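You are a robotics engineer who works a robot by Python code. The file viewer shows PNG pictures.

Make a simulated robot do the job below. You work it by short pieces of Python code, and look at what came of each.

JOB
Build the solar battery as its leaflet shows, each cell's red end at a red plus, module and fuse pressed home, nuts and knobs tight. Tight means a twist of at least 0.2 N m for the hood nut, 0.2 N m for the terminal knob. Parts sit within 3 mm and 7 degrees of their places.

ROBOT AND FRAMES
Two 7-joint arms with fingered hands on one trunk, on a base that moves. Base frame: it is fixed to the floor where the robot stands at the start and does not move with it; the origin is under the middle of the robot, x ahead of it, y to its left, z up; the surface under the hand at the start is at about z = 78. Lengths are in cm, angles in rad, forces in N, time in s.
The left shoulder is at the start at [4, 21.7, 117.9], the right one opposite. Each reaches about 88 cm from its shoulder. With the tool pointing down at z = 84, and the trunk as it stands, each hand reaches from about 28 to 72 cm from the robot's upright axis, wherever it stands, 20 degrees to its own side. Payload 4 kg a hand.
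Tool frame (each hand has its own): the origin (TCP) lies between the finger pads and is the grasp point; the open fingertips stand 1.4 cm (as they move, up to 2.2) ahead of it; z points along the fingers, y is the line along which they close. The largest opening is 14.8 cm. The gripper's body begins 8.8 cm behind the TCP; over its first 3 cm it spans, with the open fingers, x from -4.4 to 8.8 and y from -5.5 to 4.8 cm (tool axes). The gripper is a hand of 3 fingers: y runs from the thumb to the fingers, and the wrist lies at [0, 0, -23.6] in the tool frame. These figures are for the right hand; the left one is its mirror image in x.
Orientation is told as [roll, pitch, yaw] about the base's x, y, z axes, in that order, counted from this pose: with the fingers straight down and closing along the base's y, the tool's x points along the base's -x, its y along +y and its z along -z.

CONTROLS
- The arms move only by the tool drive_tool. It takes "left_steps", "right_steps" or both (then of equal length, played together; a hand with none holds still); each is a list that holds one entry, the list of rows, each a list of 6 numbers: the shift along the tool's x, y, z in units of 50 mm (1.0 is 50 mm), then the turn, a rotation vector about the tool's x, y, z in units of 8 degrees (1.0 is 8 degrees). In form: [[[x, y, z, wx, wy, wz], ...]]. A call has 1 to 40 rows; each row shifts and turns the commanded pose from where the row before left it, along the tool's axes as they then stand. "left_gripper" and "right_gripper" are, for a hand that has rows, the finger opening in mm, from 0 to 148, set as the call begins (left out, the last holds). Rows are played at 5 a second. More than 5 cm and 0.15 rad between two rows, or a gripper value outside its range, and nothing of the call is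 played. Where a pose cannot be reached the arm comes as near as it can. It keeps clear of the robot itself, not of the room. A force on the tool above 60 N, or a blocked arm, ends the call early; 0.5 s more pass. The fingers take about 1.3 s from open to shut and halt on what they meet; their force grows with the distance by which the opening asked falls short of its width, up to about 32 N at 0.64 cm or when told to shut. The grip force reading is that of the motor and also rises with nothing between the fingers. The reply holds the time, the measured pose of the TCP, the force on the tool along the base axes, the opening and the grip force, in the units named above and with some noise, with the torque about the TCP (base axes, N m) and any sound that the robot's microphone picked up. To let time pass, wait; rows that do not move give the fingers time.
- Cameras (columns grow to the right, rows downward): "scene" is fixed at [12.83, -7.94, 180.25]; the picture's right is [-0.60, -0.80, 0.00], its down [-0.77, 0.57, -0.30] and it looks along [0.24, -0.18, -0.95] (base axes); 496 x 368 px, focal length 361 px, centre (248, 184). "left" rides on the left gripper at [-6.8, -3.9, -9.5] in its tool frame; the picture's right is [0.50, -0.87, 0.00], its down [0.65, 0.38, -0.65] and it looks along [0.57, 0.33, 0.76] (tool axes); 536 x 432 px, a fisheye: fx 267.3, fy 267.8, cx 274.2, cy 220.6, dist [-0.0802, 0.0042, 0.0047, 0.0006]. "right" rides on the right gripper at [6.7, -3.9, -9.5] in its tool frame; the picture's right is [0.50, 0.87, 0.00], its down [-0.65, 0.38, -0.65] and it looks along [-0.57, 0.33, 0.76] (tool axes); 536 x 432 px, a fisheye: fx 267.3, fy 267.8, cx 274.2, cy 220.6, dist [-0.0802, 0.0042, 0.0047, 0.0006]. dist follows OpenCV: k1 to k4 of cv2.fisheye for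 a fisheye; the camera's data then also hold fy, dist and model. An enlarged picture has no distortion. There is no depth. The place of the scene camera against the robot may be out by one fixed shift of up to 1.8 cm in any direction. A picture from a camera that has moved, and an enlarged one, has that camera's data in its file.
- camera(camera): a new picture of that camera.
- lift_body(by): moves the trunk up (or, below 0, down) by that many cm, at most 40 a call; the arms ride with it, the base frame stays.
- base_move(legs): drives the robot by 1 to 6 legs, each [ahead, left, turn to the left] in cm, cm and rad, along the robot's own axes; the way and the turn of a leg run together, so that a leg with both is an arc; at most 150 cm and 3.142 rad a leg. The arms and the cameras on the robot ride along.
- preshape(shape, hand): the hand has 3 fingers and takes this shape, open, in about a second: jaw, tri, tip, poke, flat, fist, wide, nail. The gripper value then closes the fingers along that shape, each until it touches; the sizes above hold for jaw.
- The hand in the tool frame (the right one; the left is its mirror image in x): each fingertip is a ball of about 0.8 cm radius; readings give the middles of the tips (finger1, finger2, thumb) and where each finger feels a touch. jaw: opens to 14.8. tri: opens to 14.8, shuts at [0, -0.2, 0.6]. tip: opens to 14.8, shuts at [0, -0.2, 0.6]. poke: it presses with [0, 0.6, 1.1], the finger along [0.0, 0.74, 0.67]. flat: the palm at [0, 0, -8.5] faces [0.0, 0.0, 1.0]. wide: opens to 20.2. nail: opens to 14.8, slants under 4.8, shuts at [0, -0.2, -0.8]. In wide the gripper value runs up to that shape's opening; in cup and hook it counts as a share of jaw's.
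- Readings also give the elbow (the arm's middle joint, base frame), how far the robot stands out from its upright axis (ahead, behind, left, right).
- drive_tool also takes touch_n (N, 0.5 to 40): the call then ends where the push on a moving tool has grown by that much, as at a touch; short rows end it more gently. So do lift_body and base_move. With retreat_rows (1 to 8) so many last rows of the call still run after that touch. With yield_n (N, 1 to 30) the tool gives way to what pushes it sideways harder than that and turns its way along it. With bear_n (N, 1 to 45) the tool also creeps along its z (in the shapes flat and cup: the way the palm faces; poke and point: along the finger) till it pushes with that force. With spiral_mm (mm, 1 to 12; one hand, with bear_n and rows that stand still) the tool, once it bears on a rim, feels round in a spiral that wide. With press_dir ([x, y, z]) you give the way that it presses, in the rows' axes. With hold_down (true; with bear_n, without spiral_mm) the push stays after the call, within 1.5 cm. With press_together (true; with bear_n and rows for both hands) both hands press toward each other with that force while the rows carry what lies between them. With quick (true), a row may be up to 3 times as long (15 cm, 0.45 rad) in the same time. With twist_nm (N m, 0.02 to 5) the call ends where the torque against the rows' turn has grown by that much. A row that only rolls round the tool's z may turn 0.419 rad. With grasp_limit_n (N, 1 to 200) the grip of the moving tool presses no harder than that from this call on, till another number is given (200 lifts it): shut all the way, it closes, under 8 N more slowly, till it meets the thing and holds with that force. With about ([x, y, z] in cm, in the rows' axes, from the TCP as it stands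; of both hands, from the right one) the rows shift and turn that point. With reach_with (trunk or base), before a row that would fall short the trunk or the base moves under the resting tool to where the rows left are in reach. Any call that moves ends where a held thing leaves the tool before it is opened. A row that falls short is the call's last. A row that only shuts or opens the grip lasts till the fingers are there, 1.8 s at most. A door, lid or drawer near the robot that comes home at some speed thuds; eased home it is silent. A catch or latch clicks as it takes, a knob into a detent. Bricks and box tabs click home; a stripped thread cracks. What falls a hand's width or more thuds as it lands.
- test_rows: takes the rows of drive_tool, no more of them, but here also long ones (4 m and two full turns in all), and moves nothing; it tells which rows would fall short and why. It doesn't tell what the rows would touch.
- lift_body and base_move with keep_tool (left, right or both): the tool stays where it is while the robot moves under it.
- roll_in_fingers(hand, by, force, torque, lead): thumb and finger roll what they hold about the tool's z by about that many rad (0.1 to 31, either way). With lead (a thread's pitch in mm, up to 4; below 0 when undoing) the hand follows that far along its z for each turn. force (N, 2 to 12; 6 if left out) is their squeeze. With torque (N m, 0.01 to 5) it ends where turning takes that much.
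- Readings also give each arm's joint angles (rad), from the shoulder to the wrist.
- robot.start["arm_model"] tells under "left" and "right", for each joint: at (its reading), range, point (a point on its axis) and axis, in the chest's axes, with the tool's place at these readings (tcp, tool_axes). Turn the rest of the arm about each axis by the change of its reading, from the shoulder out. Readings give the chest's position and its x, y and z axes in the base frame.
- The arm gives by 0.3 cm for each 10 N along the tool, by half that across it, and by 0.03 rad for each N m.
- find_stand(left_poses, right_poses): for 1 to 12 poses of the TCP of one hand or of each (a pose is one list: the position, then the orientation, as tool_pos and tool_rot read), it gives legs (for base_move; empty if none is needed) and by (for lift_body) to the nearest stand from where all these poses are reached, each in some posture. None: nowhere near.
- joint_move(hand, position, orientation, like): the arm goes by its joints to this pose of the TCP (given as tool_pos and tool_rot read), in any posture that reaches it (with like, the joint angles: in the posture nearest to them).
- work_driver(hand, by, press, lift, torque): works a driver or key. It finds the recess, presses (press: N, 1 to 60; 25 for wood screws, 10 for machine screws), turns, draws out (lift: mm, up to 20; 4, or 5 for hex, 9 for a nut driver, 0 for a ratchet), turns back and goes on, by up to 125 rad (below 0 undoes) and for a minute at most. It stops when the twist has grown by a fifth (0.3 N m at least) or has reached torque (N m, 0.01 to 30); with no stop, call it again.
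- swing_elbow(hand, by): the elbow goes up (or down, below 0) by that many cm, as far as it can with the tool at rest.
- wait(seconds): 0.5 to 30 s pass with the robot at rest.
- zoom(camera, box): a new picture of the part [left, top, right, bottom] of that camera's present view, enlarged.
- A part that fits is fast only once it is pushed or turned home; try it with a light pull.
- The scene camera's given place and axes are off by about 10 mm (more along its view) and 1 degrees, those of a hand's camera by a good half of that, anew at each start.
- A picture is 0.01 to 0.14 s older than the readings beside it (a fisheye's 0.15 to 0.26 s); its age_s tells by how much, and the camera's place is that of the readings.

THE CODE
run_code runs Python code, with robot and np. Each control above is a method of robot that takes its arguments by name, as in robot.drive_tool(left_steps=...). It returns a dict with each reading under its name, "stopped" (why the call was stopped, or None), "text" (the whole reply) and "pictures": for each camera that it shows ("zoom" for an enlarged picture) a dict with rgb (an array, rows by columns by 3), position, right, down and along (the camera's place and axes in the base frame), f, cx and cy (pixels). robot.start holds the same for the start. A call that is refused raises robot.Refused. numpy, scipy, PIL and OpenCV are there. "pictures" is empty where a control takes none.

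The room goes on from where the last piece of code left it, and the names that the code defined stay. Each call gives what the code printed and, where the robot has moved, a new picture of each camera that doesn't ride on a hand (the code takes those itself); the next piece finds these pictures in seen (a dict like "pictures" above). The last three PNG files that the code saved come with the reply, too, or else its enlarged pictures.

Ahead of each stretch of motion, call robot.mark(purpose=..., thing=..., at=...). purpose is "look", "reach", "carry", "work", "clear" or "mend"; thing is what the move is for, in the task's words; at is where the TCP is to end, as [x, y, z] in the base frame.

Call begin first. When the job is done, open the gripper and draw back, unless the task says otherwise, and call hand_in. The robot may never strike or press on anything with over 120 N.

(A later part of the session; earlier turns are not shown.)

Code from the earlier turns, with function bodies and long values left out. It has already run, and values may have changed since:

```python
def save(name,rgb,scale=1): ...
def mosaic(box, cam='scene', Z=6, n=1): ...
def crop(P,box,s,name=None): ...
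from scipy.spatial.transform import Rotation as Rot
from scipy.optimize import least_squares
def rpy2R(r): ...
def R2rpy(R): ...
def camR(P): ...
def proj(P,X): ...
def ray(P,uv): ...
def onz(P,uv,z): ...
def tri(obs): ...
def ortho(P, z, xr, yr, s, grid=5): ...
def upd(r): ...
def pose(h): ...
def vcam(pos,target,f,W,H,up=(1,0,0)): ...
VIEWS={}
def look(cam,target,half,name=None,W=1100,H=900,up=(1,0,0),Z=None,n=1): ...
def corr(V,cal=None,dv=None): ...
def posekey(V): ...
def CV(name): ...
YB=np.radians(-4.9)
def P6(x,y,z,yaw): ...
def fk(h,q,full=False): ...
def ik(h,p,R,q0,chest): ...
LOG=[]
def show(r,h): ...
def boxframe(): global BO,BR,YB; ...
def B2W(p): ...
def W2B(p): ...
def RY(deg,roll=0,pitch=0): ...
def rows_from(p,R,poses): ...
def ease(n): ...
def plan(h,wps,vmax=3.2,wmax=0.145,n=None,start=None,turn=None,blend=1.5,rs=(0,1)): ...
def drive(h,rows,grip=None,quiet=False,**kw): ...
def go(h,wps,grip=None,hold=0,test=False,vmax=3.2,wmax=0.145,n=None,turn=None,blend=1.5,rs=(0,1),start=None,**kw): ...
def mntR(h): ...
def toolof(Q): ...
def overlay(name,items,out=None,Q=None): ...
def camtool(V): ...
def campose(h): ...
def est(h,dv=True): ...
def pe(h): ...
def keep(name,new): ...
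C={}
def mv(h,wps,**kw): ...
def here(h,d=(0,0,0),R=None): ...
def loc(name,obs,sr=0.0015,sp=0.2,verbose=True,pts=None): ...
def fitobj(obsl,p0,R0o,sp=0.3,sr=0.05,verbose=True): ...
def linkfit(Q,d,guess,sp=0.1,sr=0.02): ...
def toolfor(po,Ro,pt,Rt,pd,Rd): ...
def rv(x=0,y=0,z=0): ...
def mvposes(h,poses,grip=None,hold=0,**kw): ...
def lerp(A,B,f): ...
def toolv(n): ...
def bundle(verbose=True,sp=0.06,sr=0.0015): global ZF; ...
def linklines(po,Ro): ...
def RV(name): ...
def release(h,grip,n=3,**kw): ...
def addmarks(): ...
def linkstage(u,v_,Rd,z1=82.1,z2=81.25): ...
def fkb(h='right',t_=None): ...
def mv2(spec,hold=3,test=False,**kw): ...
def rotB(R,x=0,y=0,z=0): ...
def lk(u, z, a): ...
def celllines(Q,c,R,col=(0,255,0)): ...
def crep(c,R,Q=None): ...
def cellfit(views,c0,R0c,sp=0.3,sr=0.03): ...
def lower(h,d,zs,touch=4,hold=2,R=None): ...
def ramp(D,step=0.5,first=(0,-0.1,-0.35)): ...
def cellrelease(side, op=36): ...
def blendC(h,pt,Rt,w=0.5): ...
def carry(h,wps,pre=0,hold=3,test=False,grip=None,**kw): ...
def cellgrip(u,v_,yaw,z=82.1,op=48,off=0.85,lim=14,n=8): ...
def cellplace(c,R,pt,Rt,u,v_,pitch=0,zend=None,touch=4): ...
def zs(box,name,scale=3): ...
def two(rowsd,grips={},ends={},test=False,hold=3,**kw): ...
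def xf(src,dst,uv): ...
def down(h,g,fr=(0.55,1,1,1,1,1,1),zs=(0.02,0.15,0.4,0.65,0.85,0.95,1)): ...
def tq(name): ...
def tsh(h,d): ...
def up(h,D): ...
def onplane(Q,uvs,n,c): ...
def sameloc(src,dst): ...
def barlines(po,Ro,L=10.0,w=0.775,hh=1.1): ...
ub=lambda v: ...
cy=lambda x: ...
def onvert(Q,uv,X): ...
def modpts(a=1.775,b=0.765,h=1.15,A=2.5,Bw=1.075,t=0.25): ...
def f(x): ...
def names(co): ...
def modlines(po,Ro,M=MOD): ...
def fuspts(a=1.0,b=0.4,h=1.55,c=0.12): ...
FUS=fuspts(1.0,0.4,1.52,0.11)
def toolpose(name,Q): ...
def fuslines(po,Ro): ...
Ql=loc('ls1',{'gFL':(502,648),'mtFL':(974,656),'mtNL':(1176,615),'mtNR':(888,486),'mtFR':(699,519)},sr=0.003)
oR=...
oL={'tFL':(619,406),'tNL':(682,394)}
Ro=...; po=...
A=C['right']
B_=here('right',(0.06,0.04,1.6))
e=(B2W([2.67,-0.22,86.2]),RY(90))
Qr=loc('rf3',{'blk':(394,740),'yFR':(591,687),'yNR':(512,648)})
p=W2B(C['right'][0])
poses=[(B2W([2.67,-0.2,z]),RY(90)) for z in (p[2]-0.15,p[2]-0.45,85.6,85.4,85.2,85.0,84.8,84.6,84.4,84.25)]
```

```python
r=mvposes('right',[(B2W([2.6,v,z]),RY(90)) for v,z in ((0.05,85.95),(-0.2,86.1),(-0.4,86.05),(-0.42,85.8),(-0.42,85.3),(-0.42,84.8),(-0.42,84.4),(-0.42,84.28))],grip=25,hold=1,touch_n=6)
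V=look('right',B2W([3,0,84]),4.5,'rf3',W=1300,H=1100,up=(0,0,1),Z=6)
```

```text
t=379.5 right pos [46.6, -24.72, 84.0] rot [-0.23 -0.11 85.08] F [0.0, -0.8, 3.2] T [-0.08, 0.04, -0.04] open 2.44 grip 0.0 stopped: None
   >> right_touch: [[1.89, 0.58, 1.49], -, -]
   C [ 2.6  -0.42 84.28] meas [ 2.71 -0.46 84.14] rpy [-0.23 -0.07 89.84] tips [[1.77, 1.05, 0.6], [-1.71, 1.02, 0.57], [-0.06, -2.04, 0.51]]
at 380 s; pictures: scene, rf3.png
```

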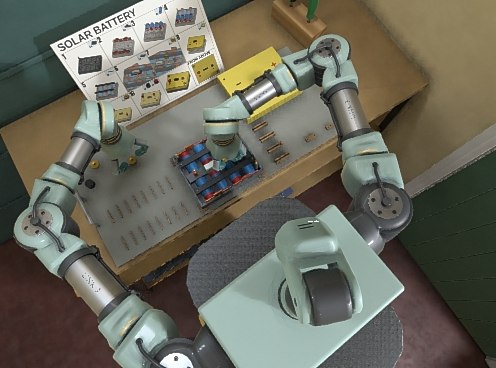

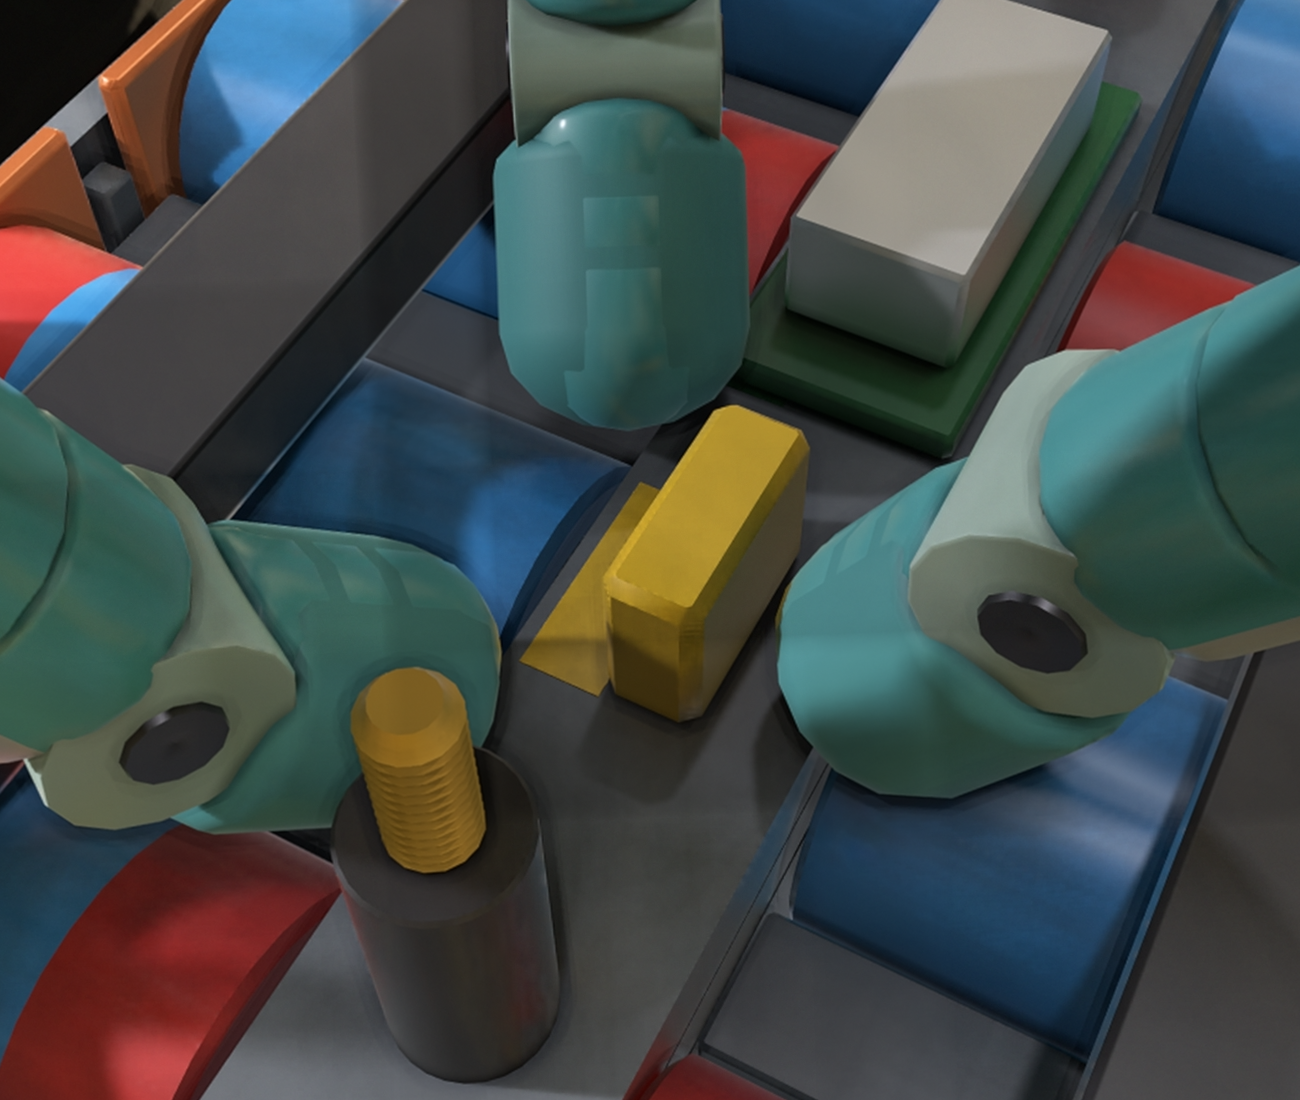

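```python
r=mvposes('right',[here('right',(0,0,0.18))]*6,grip=0,grasp_limit_n=7)
r=mvposes('right',[here('right',(0,0,z)) for z in (0.12,0.24)],hold=4)
V=look('left',B2W([2.0,0,83.5]),4.5,'ls1',W=1200,H=900,up=(0,0,1),Z=6,n=3)
```

```text
t=381.3 right pos [46.61, -24.69, 84.02] rot [-0.17 -0.06 85.14] F [-0.1, -0.8, 0.9] T [0.02, 0.03, 0.05] open 1.06 grip 7.1 stopped: None
   >> left_mean force: [-0.13, -0.08, 0.07]
   >> right_mean force: [0.04, -0.42, 0.36]
   >> right_touch: [[0.44, 0.0, 0.47], [-0.5, 0.04, 0.65], [-0.07, -0.94, 0.57]]
   C [ 2.6  -0.42 84.46] meas [ 2.67 -0.46 84.16] rpy [-0.2  -0.08 89.88] tips [[0.77, 0.44, 0.53], [-0.71, 0.55, 0.47], [-0.02, -1.48, 0.56]]
t=382.6 right pos [46.44, -24.75, 84.21] rot [-0.11 -0.06 85.14] F [0.3, 1.5, -4.2] T [-0.03, 0.01, 0.0] open 1.02 grip 7.0 stopped: None
   >> left_mean force: [0.11, -0.19, -0.25]
   >> right_mean force: [-0.01, 0.77, -4.67]
   >> right_touch: [[0.49, -0.04, 0.51], [-0.52, -0.11, 0.51], [-0.07, -1.0, 0.63]]
   C [ 2.6  -0.42 84.7 ] meas [ 2.68 -0.49 84.32] rpy [-0.12 -0.04 89.92] tips [[0.7, 0.39, 0.5], [-0.65, 0.44, 0.56], [0.05, -1.52, 0.56]]
at 383 s; pictures: scene, ls1.png
```

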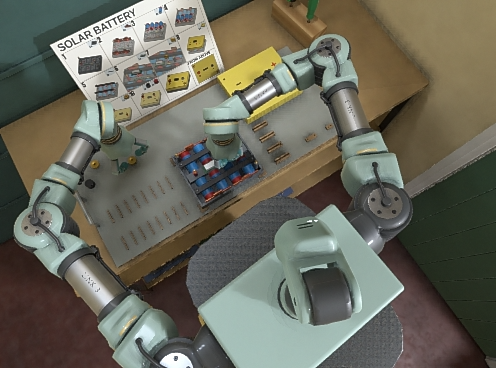

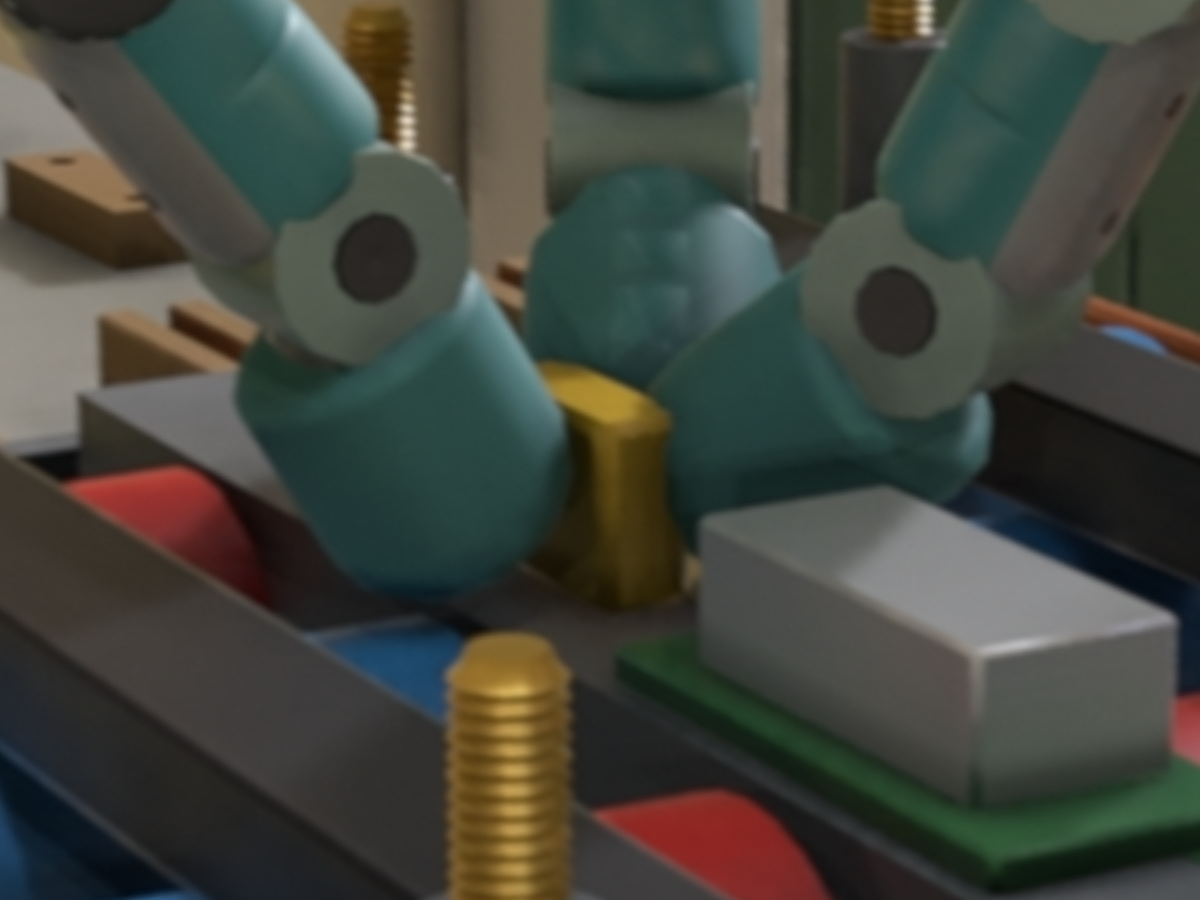

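```python
rel=[here('right',(0,0,z)) for z in (-0.2,-0.2,0.1,0.8)]
robot.mark(purpose='clear',thing='fuse',at=[float(x) for x in rel[-1][0]])
r=mvposes('right',rel,grip=22)
hov=(B2W([25.6,15.55,86.8]),RY(90.4))
robot.mark(purpose='reach',thing='hood',at=[float(x) for x in hov[0]-[0,0,2.8]])
rows=plan('right',[B2W([2.9,-0.2,89.0]),B2W([12,6,89.6]),B2W([24,14.5,88.8]),hov],start=C['right'])
r=two({'right':rows[:3]},ends={'right':None},hold=0) if False else two({'right':rows},ends={'right':hov},hold=3)
V=look('right',B2W([24,15,83]),14,'rh1',W=1400,H=1100,up=(0,0,1),Z=3)
V=look('scene',B2W([25.6,16.2,82.5]),15,'sh1',W=1400,H=1200,n=1)
V=look('scene',B2W([0,0,83]),12.5,'sb9',W=1400,H=1200,n=2)
```

```text
t=384.0 right pos [46.44, -24.69, 85.19] rot [-0.17 -0.06 85.14] F [0.0, -0.5, -0.3] T [-0.05, -0.02, 0.01] open 2.13 grip 0.1 stopped: None
   C [ 2.6  -0.42 85.5 ] meas [ 2.63 -0.49 85.31] rpy [-0.18 -0.08 89.9 ] tips [[1.55, 0.92, 0.53], [-1.57, 0.87, 0.63], [0.06, -1.87, 0.58]]
t=387.8 right pos [60.52, -49.05, 86.48] rot [ 0.06 -0.29 85.71] F [-0.3, 0.8, -0.8] T [-0.01, 0.03, -0.02] open 2.17 grip 0.1 stopped: None
   C [25.6  15.55 86.8 ] meas [25.69 15.48 86.57] rpy [ 0.   -0.25 90.44] tips [[1.55, 0.92, 0.53], [-1.71, 0.99, 0.61], [0.06, -1.87, 0.58]] q [1.541, 0.857, -1.777, 1.377, -2.019, 1.595, 0.126]
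   >> left_mean force: [-0.26, 0.1, 0.18]
   >> right_mean force: [-0.01, -0.23, 0.01]
at 388 s; pictures: scene, rh1.png, sh1.png, sb9.png
```

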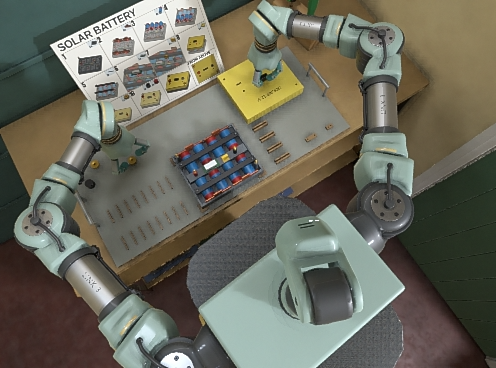

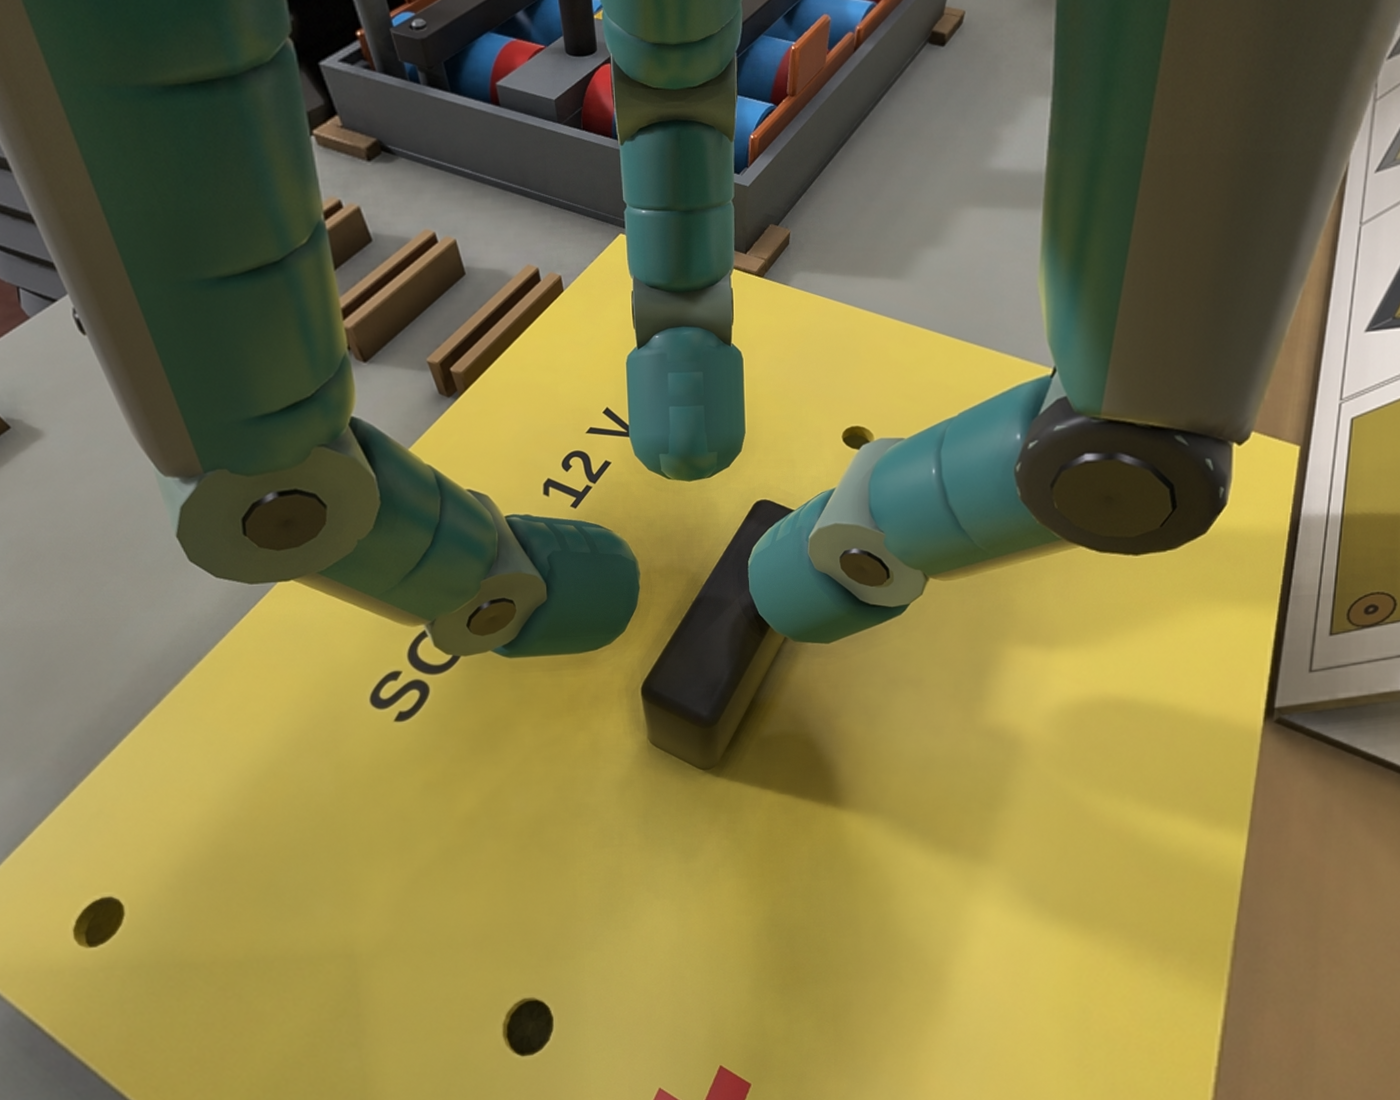

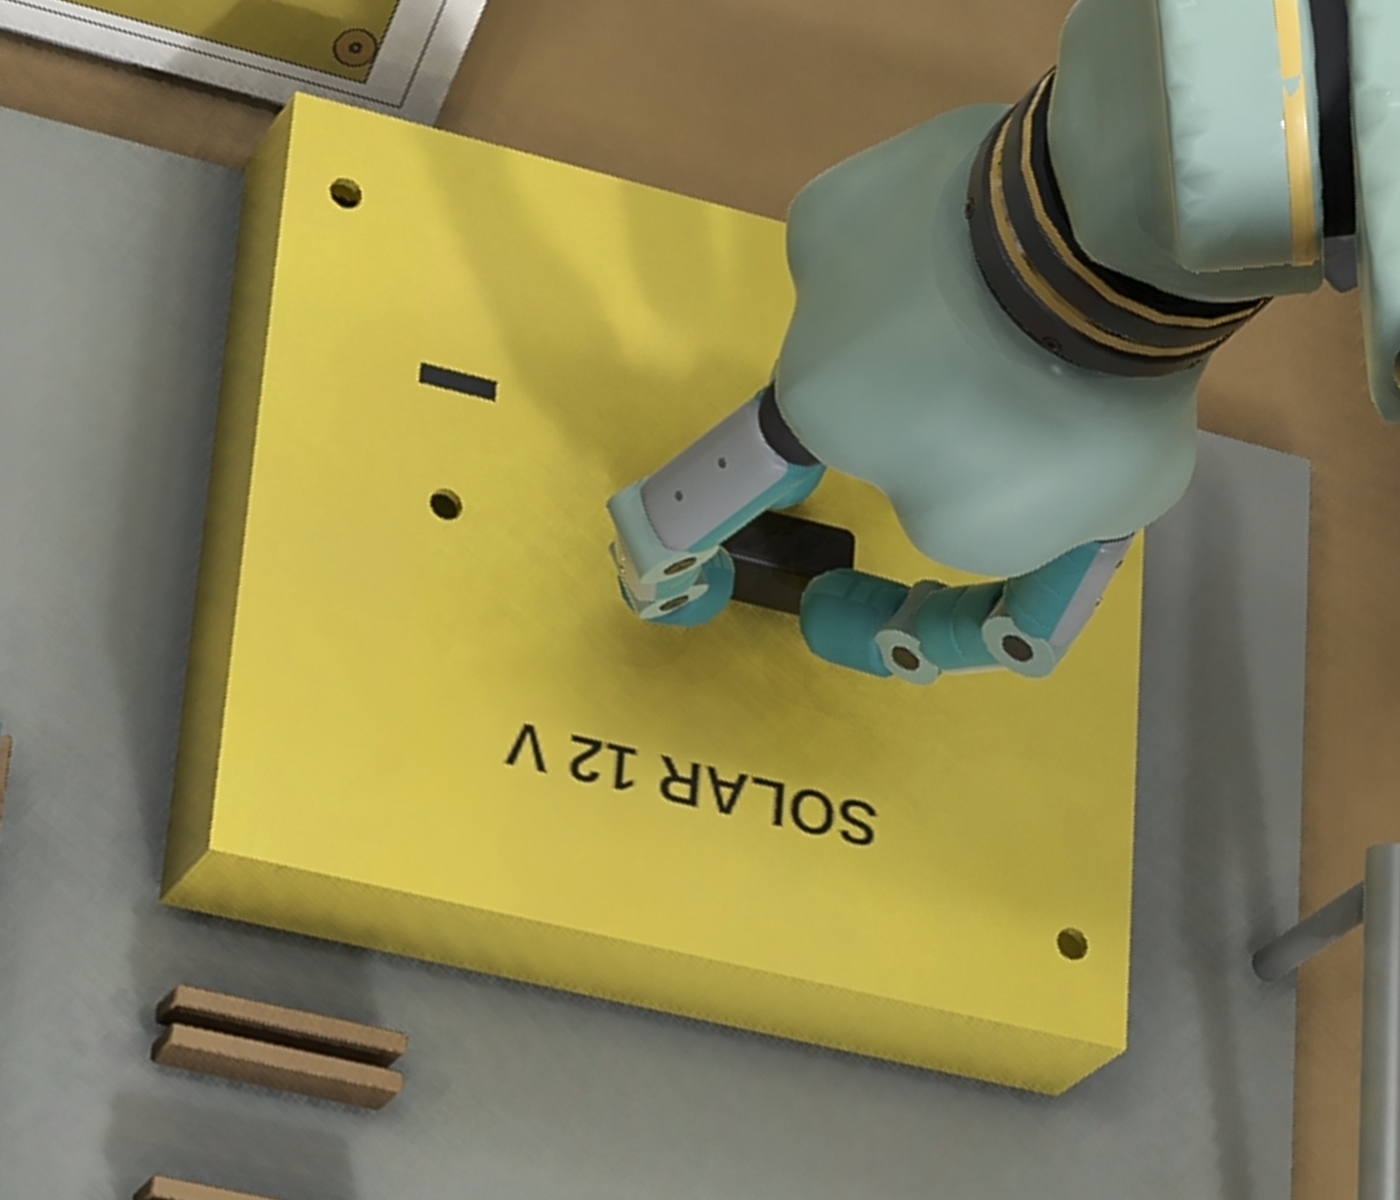

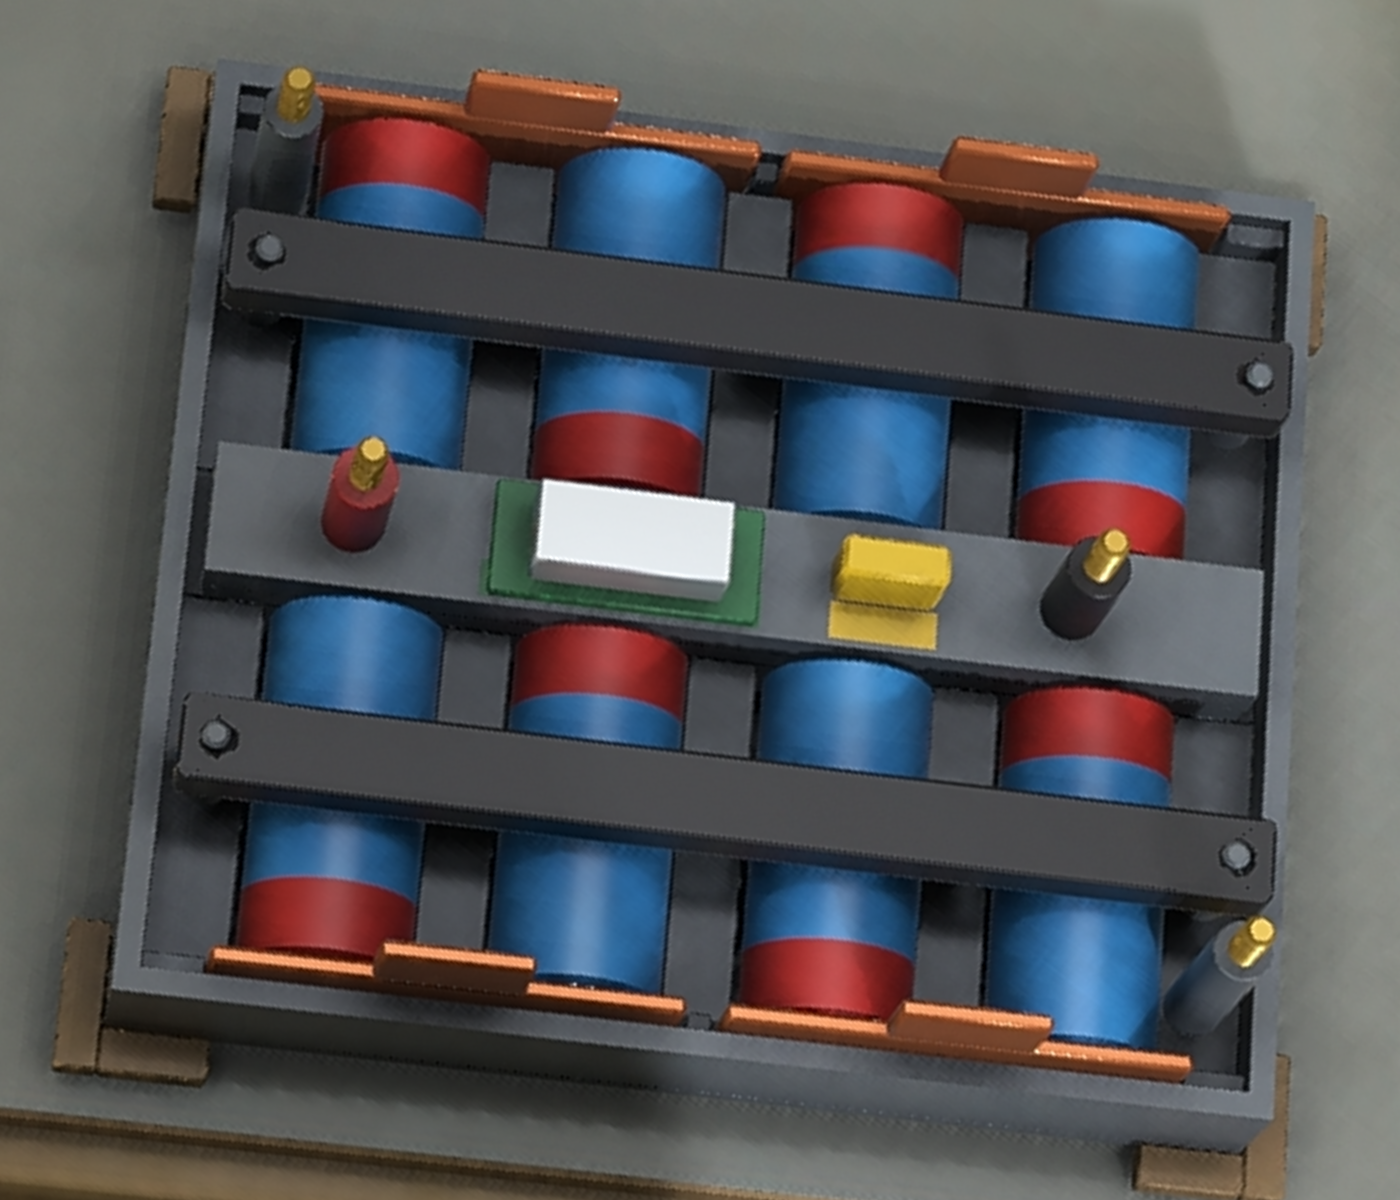

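```python
Qs=CV('sh1')
def hoodpts(a=10.5,b=9.0,h=3.35):
    d={'hgFL':(-9.12,6.85,0),'hgNR':(9.12,-6.85,0),'hred':(-7.16,0,0),'hblk':(6.15,0,0)}
    for k,(sx,sy) in {'NL':(-1,-1),'FL':(-1,1),'FR':(1,1),'NR':(1,-1)}.items(): d['t'+k]=(sx*a,sy*b,0);d['b'+k]=(sx*a,sy*b,-h)
    return {k:np.array(v,float) for k,v in d.items()}
oS={'tNR':(297,92),'tFR':(211,849),'tFL':(1126,1049),'hgNR':(345,192),'hblk':(445,504),'hgFL':(1072,943),'bFR':(161,900),'bFL':(1058,1095)}
def fh(x):
    M=hoodpts(*x[3:6]);R=rv(z=180+x[2]);p=B2W([x[0],x[1],79.05+x[5]])
    return np.concatenate([proj(Qs,p+R@M[k])[0]-uv for k,uv in oS.items()])
s_=least_squares(fh,[25.6,16.2,0,10.5,9,3.35]);print(np.round(s_.x,3),np.round(s_.fun,1))
HOOD=hoodpts(*s_.x[3:6]);Rh=rv(z=180+s_.x[2]);ph=B2W([s_.x[0],s_.x[1],79.05+s_.x[5]])
pts={k:ph+Rh@v for k,v in HOOD.items()}
Qr=loc('rh1',{'tFR':(622,234),'tNR':(1300,446),'hblk':(857,437),'hgFL':(99,922),'hred':(528,1026),'cNR':(320,65),'cFR':(748,186),'pNR':(417,23)},pts=pts)
zt=ph[2]
for nm,uv in [('handle base FR',(712,770)),('base NR',(648,742))]:
    X=onz(Qr,[uv],zt)[0];print(nm,np.round(Rh.T@(X-ph),2))
X=onz(Qr,[(712,770)],zt)[0];print('handle top',onvert(Qr,(712,724),X))
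for z in (84.2,84.35): print([np.round(Rh.T@(x-ph),2) for x in onz(Qr,[(712,724),(642,692),(760,499)],z)],np.round(Rh.T@(onz(Qs,[(855,530)],z)[0]-ph),2))
print('hole dia',np.linalg.norm(np.diff(onz(Qr,[(503,1026),(553,1026)],zt),axis=0)))
print('stand',W2B(onz(seen['scene'],[(318,52),(272,15),(328,28)],78.7)[0]))
```

```text
[25.587 16.319  0.399 10.51   9.044  3.32 ] [-0.7 -0.5 -0.7 -0.9 -0.9 -0.3  1.5  1.7  1.4 -0.1 -0.4 -0.5  0.1  1.3 -0.4 -0.7]
loc rh1 d [-0.177 -0.041 -0.17 ] [ 0.11   0.149 -0.035] res {'tFR': [-1.9, 1.0], 'tNR': [0.2, 0.8], 'hblk': [0.8, 1.2], 'hgFL': [1.2, -1.0], 'hred': [-0.7, 0.8], 'cNR': [-0.6, -0.9], 'cFR': [-1.4, -1.6], 'pNR': [0.9, -0.9]} 
  tool box [25.7  15.28 86.45] rpy [ 0.1  -0.31 90.38]
handle base FR [-2.43 -0.63  0.  ]
base NR [-2.5   0.62  0.  ]
handle top 84.36514224325688
[array([-2.37, -0.59,  1.83]), array([-2.41,  0.66,  1.83]), array([2.09, 0.68, 1.83])] [-2.64 -0.81  1.83]
[array([-2.43, -0.62,  1.98]), array([-2.46,  0.62,  1.98]), array([1.98, 0.64, 1.98])] [-2.57 -0.73  1.98]
hole dia 0.7399974922753917
stand [49.63  18.489 78.7  ]
at 388 s; pictures: none, as the robot has not moved
```

```python
blendC('right',*Qr['toolpose'],w=0.7)
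gR=(B2W([25.59,15.72,84.05]),RY(90.4))
r=two({'right':down('right',gR,fr=(0.5,0.9,1,1,1,1,1),zs=(0.0,0.1,0.3,0.55,0.78,0.93,1))},grips={'right':34},ends={'right':gR},hold=2,touch_n=5)
V=look('right',B2W([25.6,16.3,83.5]),6,'rh2',W=1100,H=900,up=(0,0,1),Z=4)
```

```text
chain now [25.67 15.36 86.56]
t=389.9 right pos [60.82, -48.93, 84.1] rot [ 0.06 -0.29 85.71] F [0.1, 0.6, -0.3] T [-0.01, -0.01, 0.03] open 3.37 grip 0.0 stopped: None
   C [25.59 15.72 84.05] meas [25.58 15.81 84.19] rpy [ 0.01 -0.3  90.39] tips [[2.15, 1.3, 0.63], [-2.13, 1.2, 0.63], [0.05, -2.51, 0.57]] q [1.491, 0.833, -1.768, 1.33, -2.018, 1.548, 0.127]
   >> left_mean force: [-0.06, 0.1, -0.14]
   >> right_mean force: [0.27, 0.28, -0.09]
at 390 s; pictures: scene, rh2.png
```

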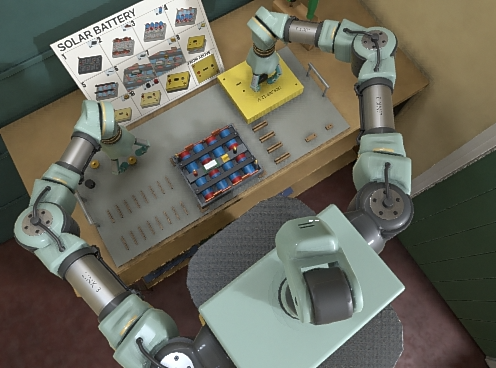

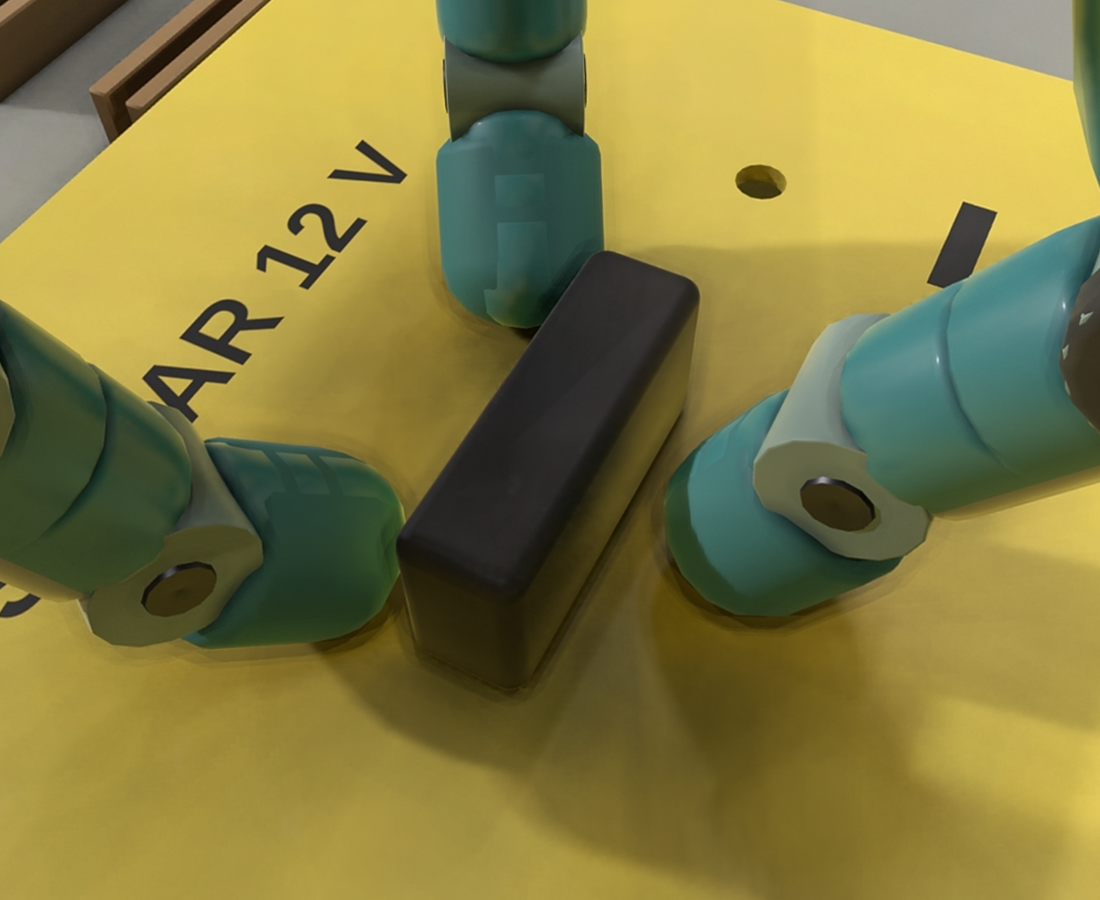

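```python
T_=camtool(VIEWS['rh2']);print(np.round(onz(T_,[(761,181)],1.72),2),np.round(onz(T_,[(600,252),(698,283),(517,597),(398,545)],-0.2),2))
hc=onz(T_,[(761,181)],1.72)[0]+[6.15,0,0]
d=np.clip([hc[0],hc[1]+0.6,0],-0.3,0.3);print(d)
r=mvposes('right',[tsh('right',d)]*7,grip=0,grasp_limit_n=20)
V=look('right',B2W([24,15,83]),14,'rh1',W=1400,H=1100,up=(0,0,1),Z=3)
V=look('scene',B2W([25.6,16.2,82.5]),15,'sh1',W=1400,H=1200,n=1)
```

```text
[[-6.09 -0.61  1.72]] [[-1.98  0.05 -0.2 ]
 [-2.04 -1.15 -0.2 ]
 [ 2.39 -1.22 -0.2 ]
 [ 2.41  0.06 -0.2 ]]
[ 0.058 -0.005  0.   ]
t=392.3 right pos [60.85, -48.98, 84.05] rot [ 0.06 -0.29 85.71] F [0.6, -0.4, -0.7] T [0.0, 0.0, 0.01] open 1.73 grip 20.0 stopped: None
   >> left_mean force: [0.37, -0.14, -0.02]
   >> right_mean force: [-0.44, 0.03, 0.19]
   >> right_touch: [[0.52, 0.25, 0.28], [-0.31, 0.19, 0.4], [0.03, -1.29, 0.55]]
   C [25.65 15.73 84.05] meas [25.64 15.91 84.03] rpy [ 0.01 -0.27 90.44] tips [[0.72, 0.58, 0.25], [-0.49, 0.59, 0.45], [-0.03, -1.74, 0.49]]
at 392 s; pictures: scene, rh1.png, sh1.png
```

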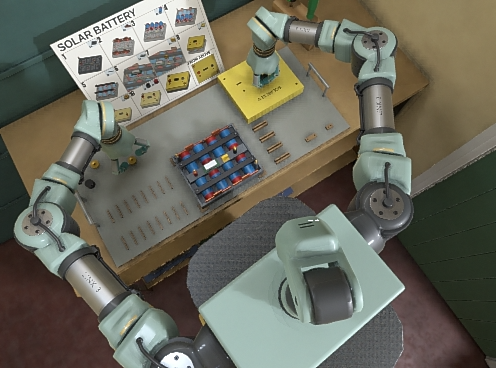

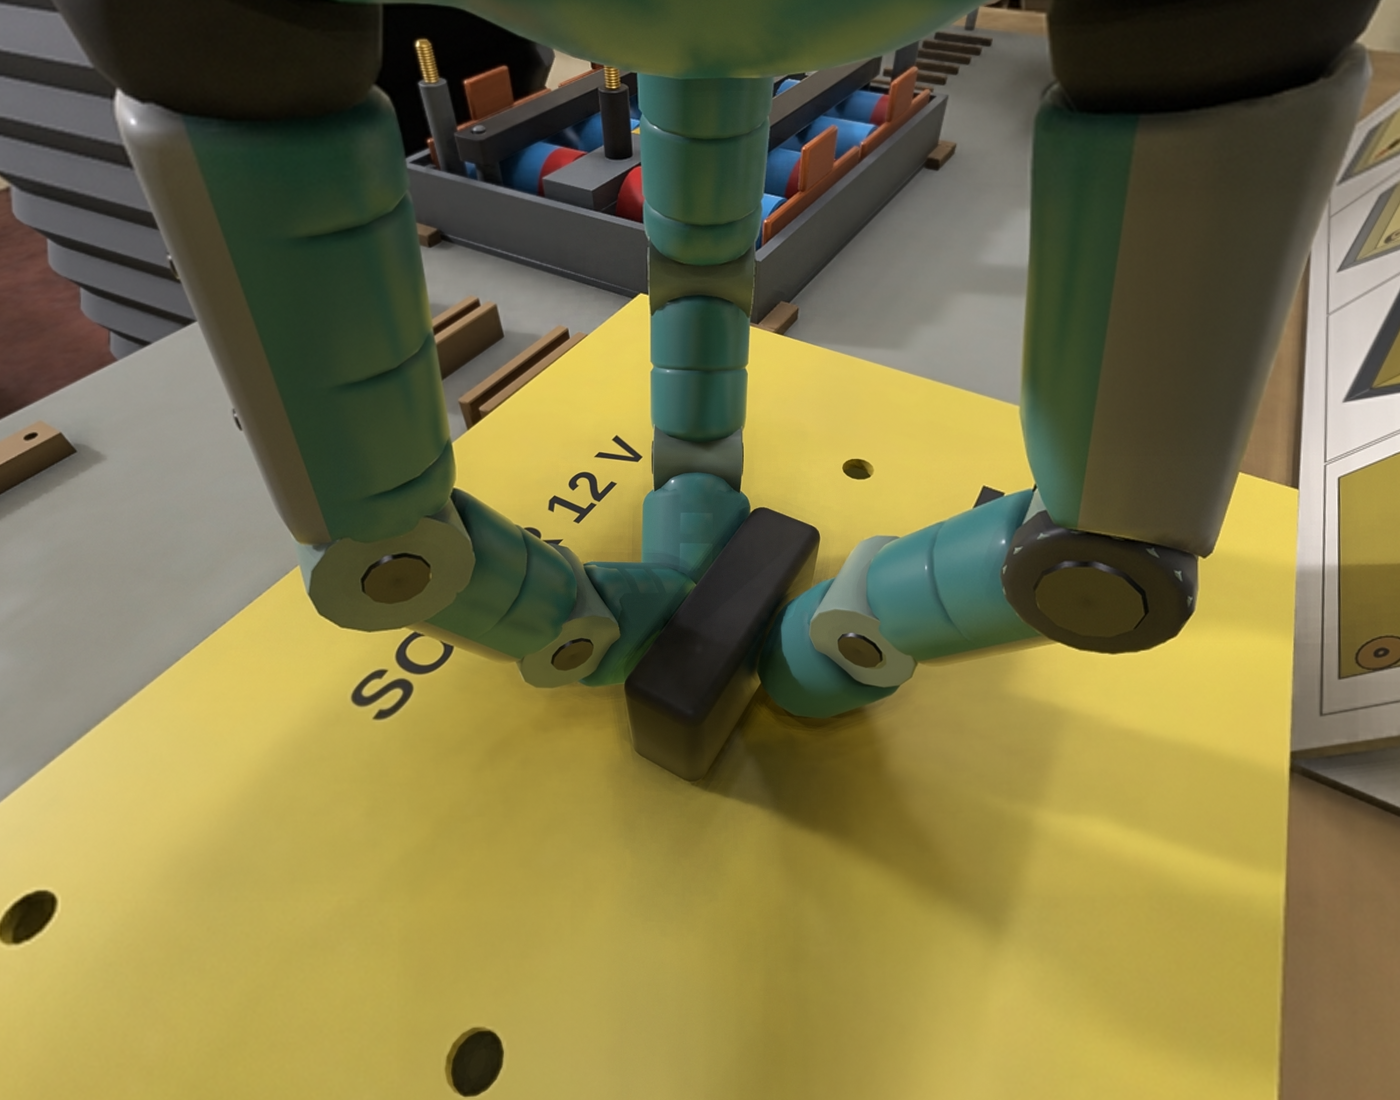

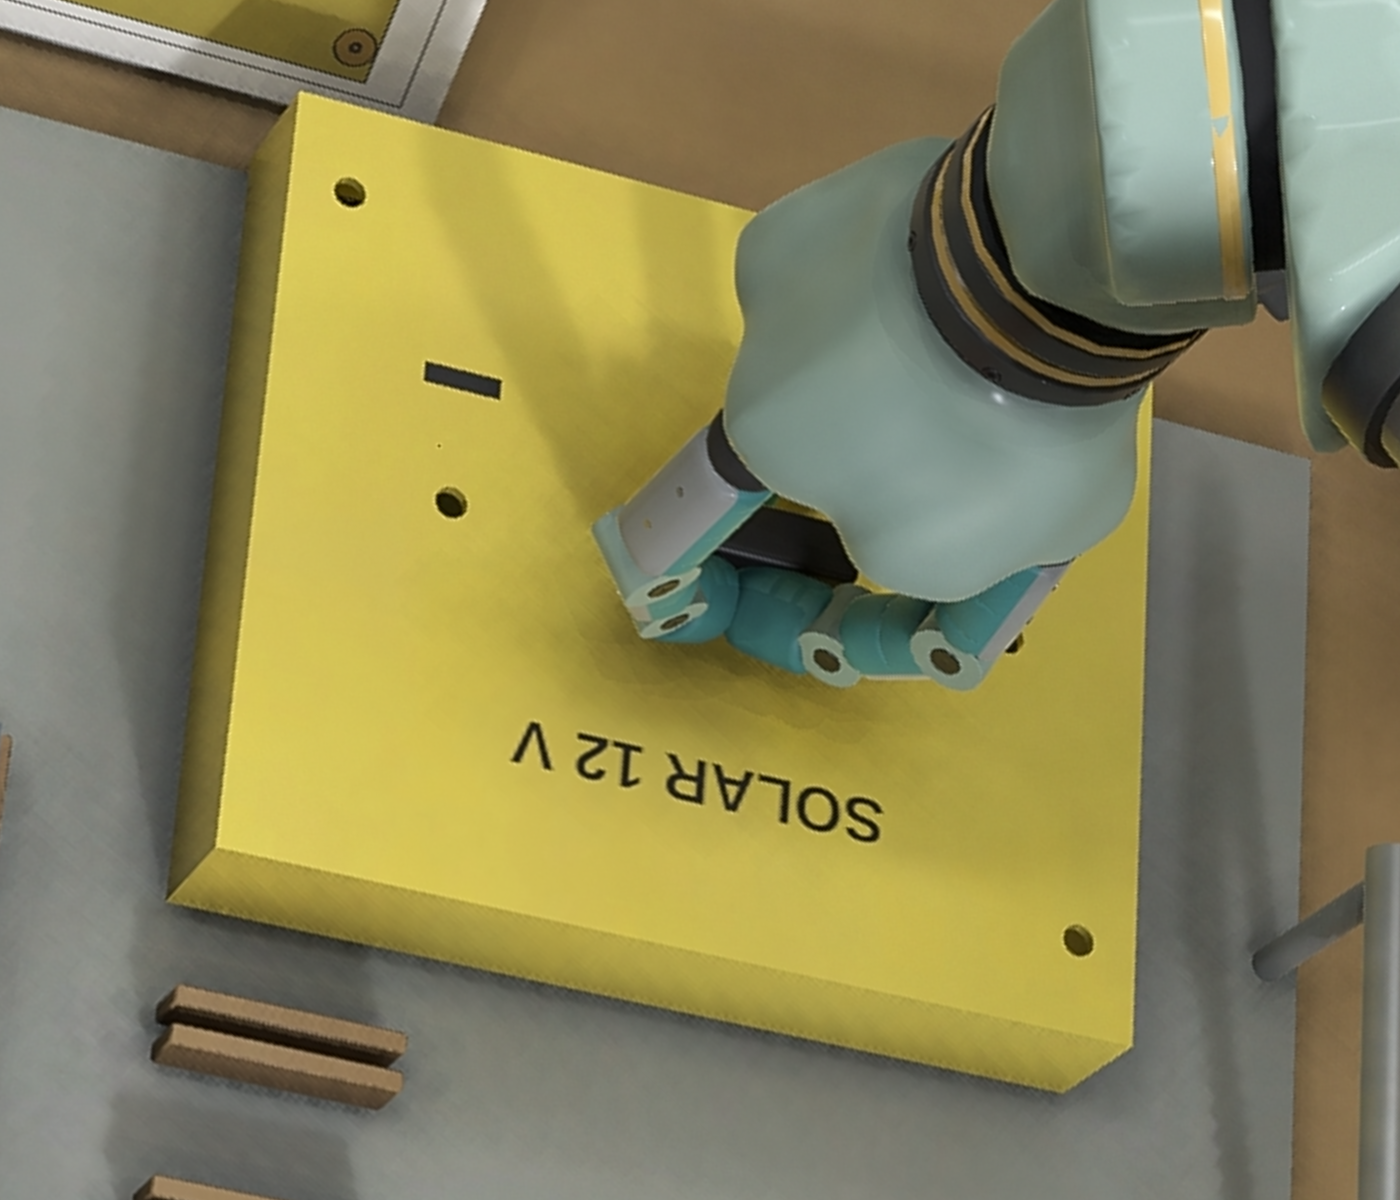

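```python
T_=camtool(VIEWS['rh1'])
Rin=np.diag([1.,-1,-1])@np.diag([-1.,-1,1])
oR={'tFR':(642,293),'tNR':(1299,490),'hblk':(858,469),'hgFL':(28,917),'hred':(475,1061)}
pin,Rin=fitobj([(T_,HOOD[k],uv) for k,uv in oR.items()],np.array([0,-0.6,1.7]),Rin,sr=0.02);print(pin,np.degrees(Rot.from_matrix(Rin@np.diag([-1.,1,-1])).as_rotvec()))
Rd=rv()@Rin.T;pd=B2W([0,0,87.2+3.32])-Rd@pin;print(W2B(pd),np.degrees(R2rpy(Rd)-[0,0,YB]))
lift=[here('right',(0,0,z)) for z in (0.25,0.9,1.9)]
rowsH=rows_from(*C['right'],lift)+plan('right',[B2W([25.2,15.2,91.5]),B2W([20,11.5,93.6]),B2W([2,1.8,93.5]),(pd,Rd)],start=lift[-1],turn=np.pi,rs=(0.17,0.9))
two({'right':rowsH},test=True)
```

```text
fit res [-1.4  0.3  0.1  0.1  0.4 -0.2  0.3 -0.8 -0.   0.6] sd [0.014 0.018 0.024 0.189 0.185 0.085]
[ 0.094 -0.663  1.607] [-0.353  0.323 -0.209]
[ 0.088  0.672 92.123] [ -0.352  -0.324 -90.208]
34 every row is in reach
right fingertips at the last pose, as now bent (base frame): [[48.6, -21.6, 91.8], [48.5, -22.8, 91.6], [46.2, -22.1, 91.5]]
at 392 s; pictures: scene
```

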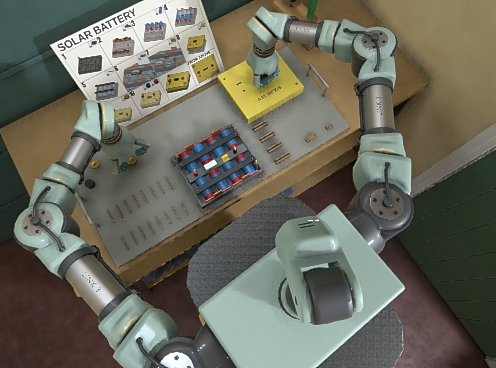

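```python
robot.mark(purpose='carry',thing='hood',at=[float(x) for x in pd-[0,0,5.2]])
r=two({'right':rowsH},ends={'right':(pd,Rd)},hold=3)
V=look('right',B2W([0,0,90]),14,'rh1',W=1400,H=1100,up=(0,0,1),Z=3)
V=look('scene',B2W([0,0,86]),15,'sh1',W=1400,H=1300,n=2)
V=look('left',B2W([-4,3,85.5]),14,'lh1',W=1500,H=1000,up=(0,0,1),Z=5)
```

```text
t=399.8 right pos [47.95, -22.26, 92.02] rot [ -0.23  -0.29 -95.11] F [-0.4, 0.0, -1.7] T [-0.01, -0.02, -0.03] open 1.65 grip 19.9 stopped: None
   C [ 0.09  0.67 92.12] meas [ 0.02  0.86 92.06] rpy [ -0.24  -0.3  -90.36] tips [[0.57, 0.55, 0.2], [-0.49, 0.59, 0.45], [0.07, -1.77, 0.65]] q [1.803, 0.463, -1.943, 1.99, -1.915, 1.487, -2.004]
   >> left_mean force: [0.1, 0.01, -0.07]
   >> right_mean force: [0.25, 0.2, -2.16]
   >> right_touch: [-, [-0.35, 0.28, 0.49], [-0.01, -1.28, 0.61]]
at 400 s; pictures: scene, rh1.png, sh1.png, lh1.png
```

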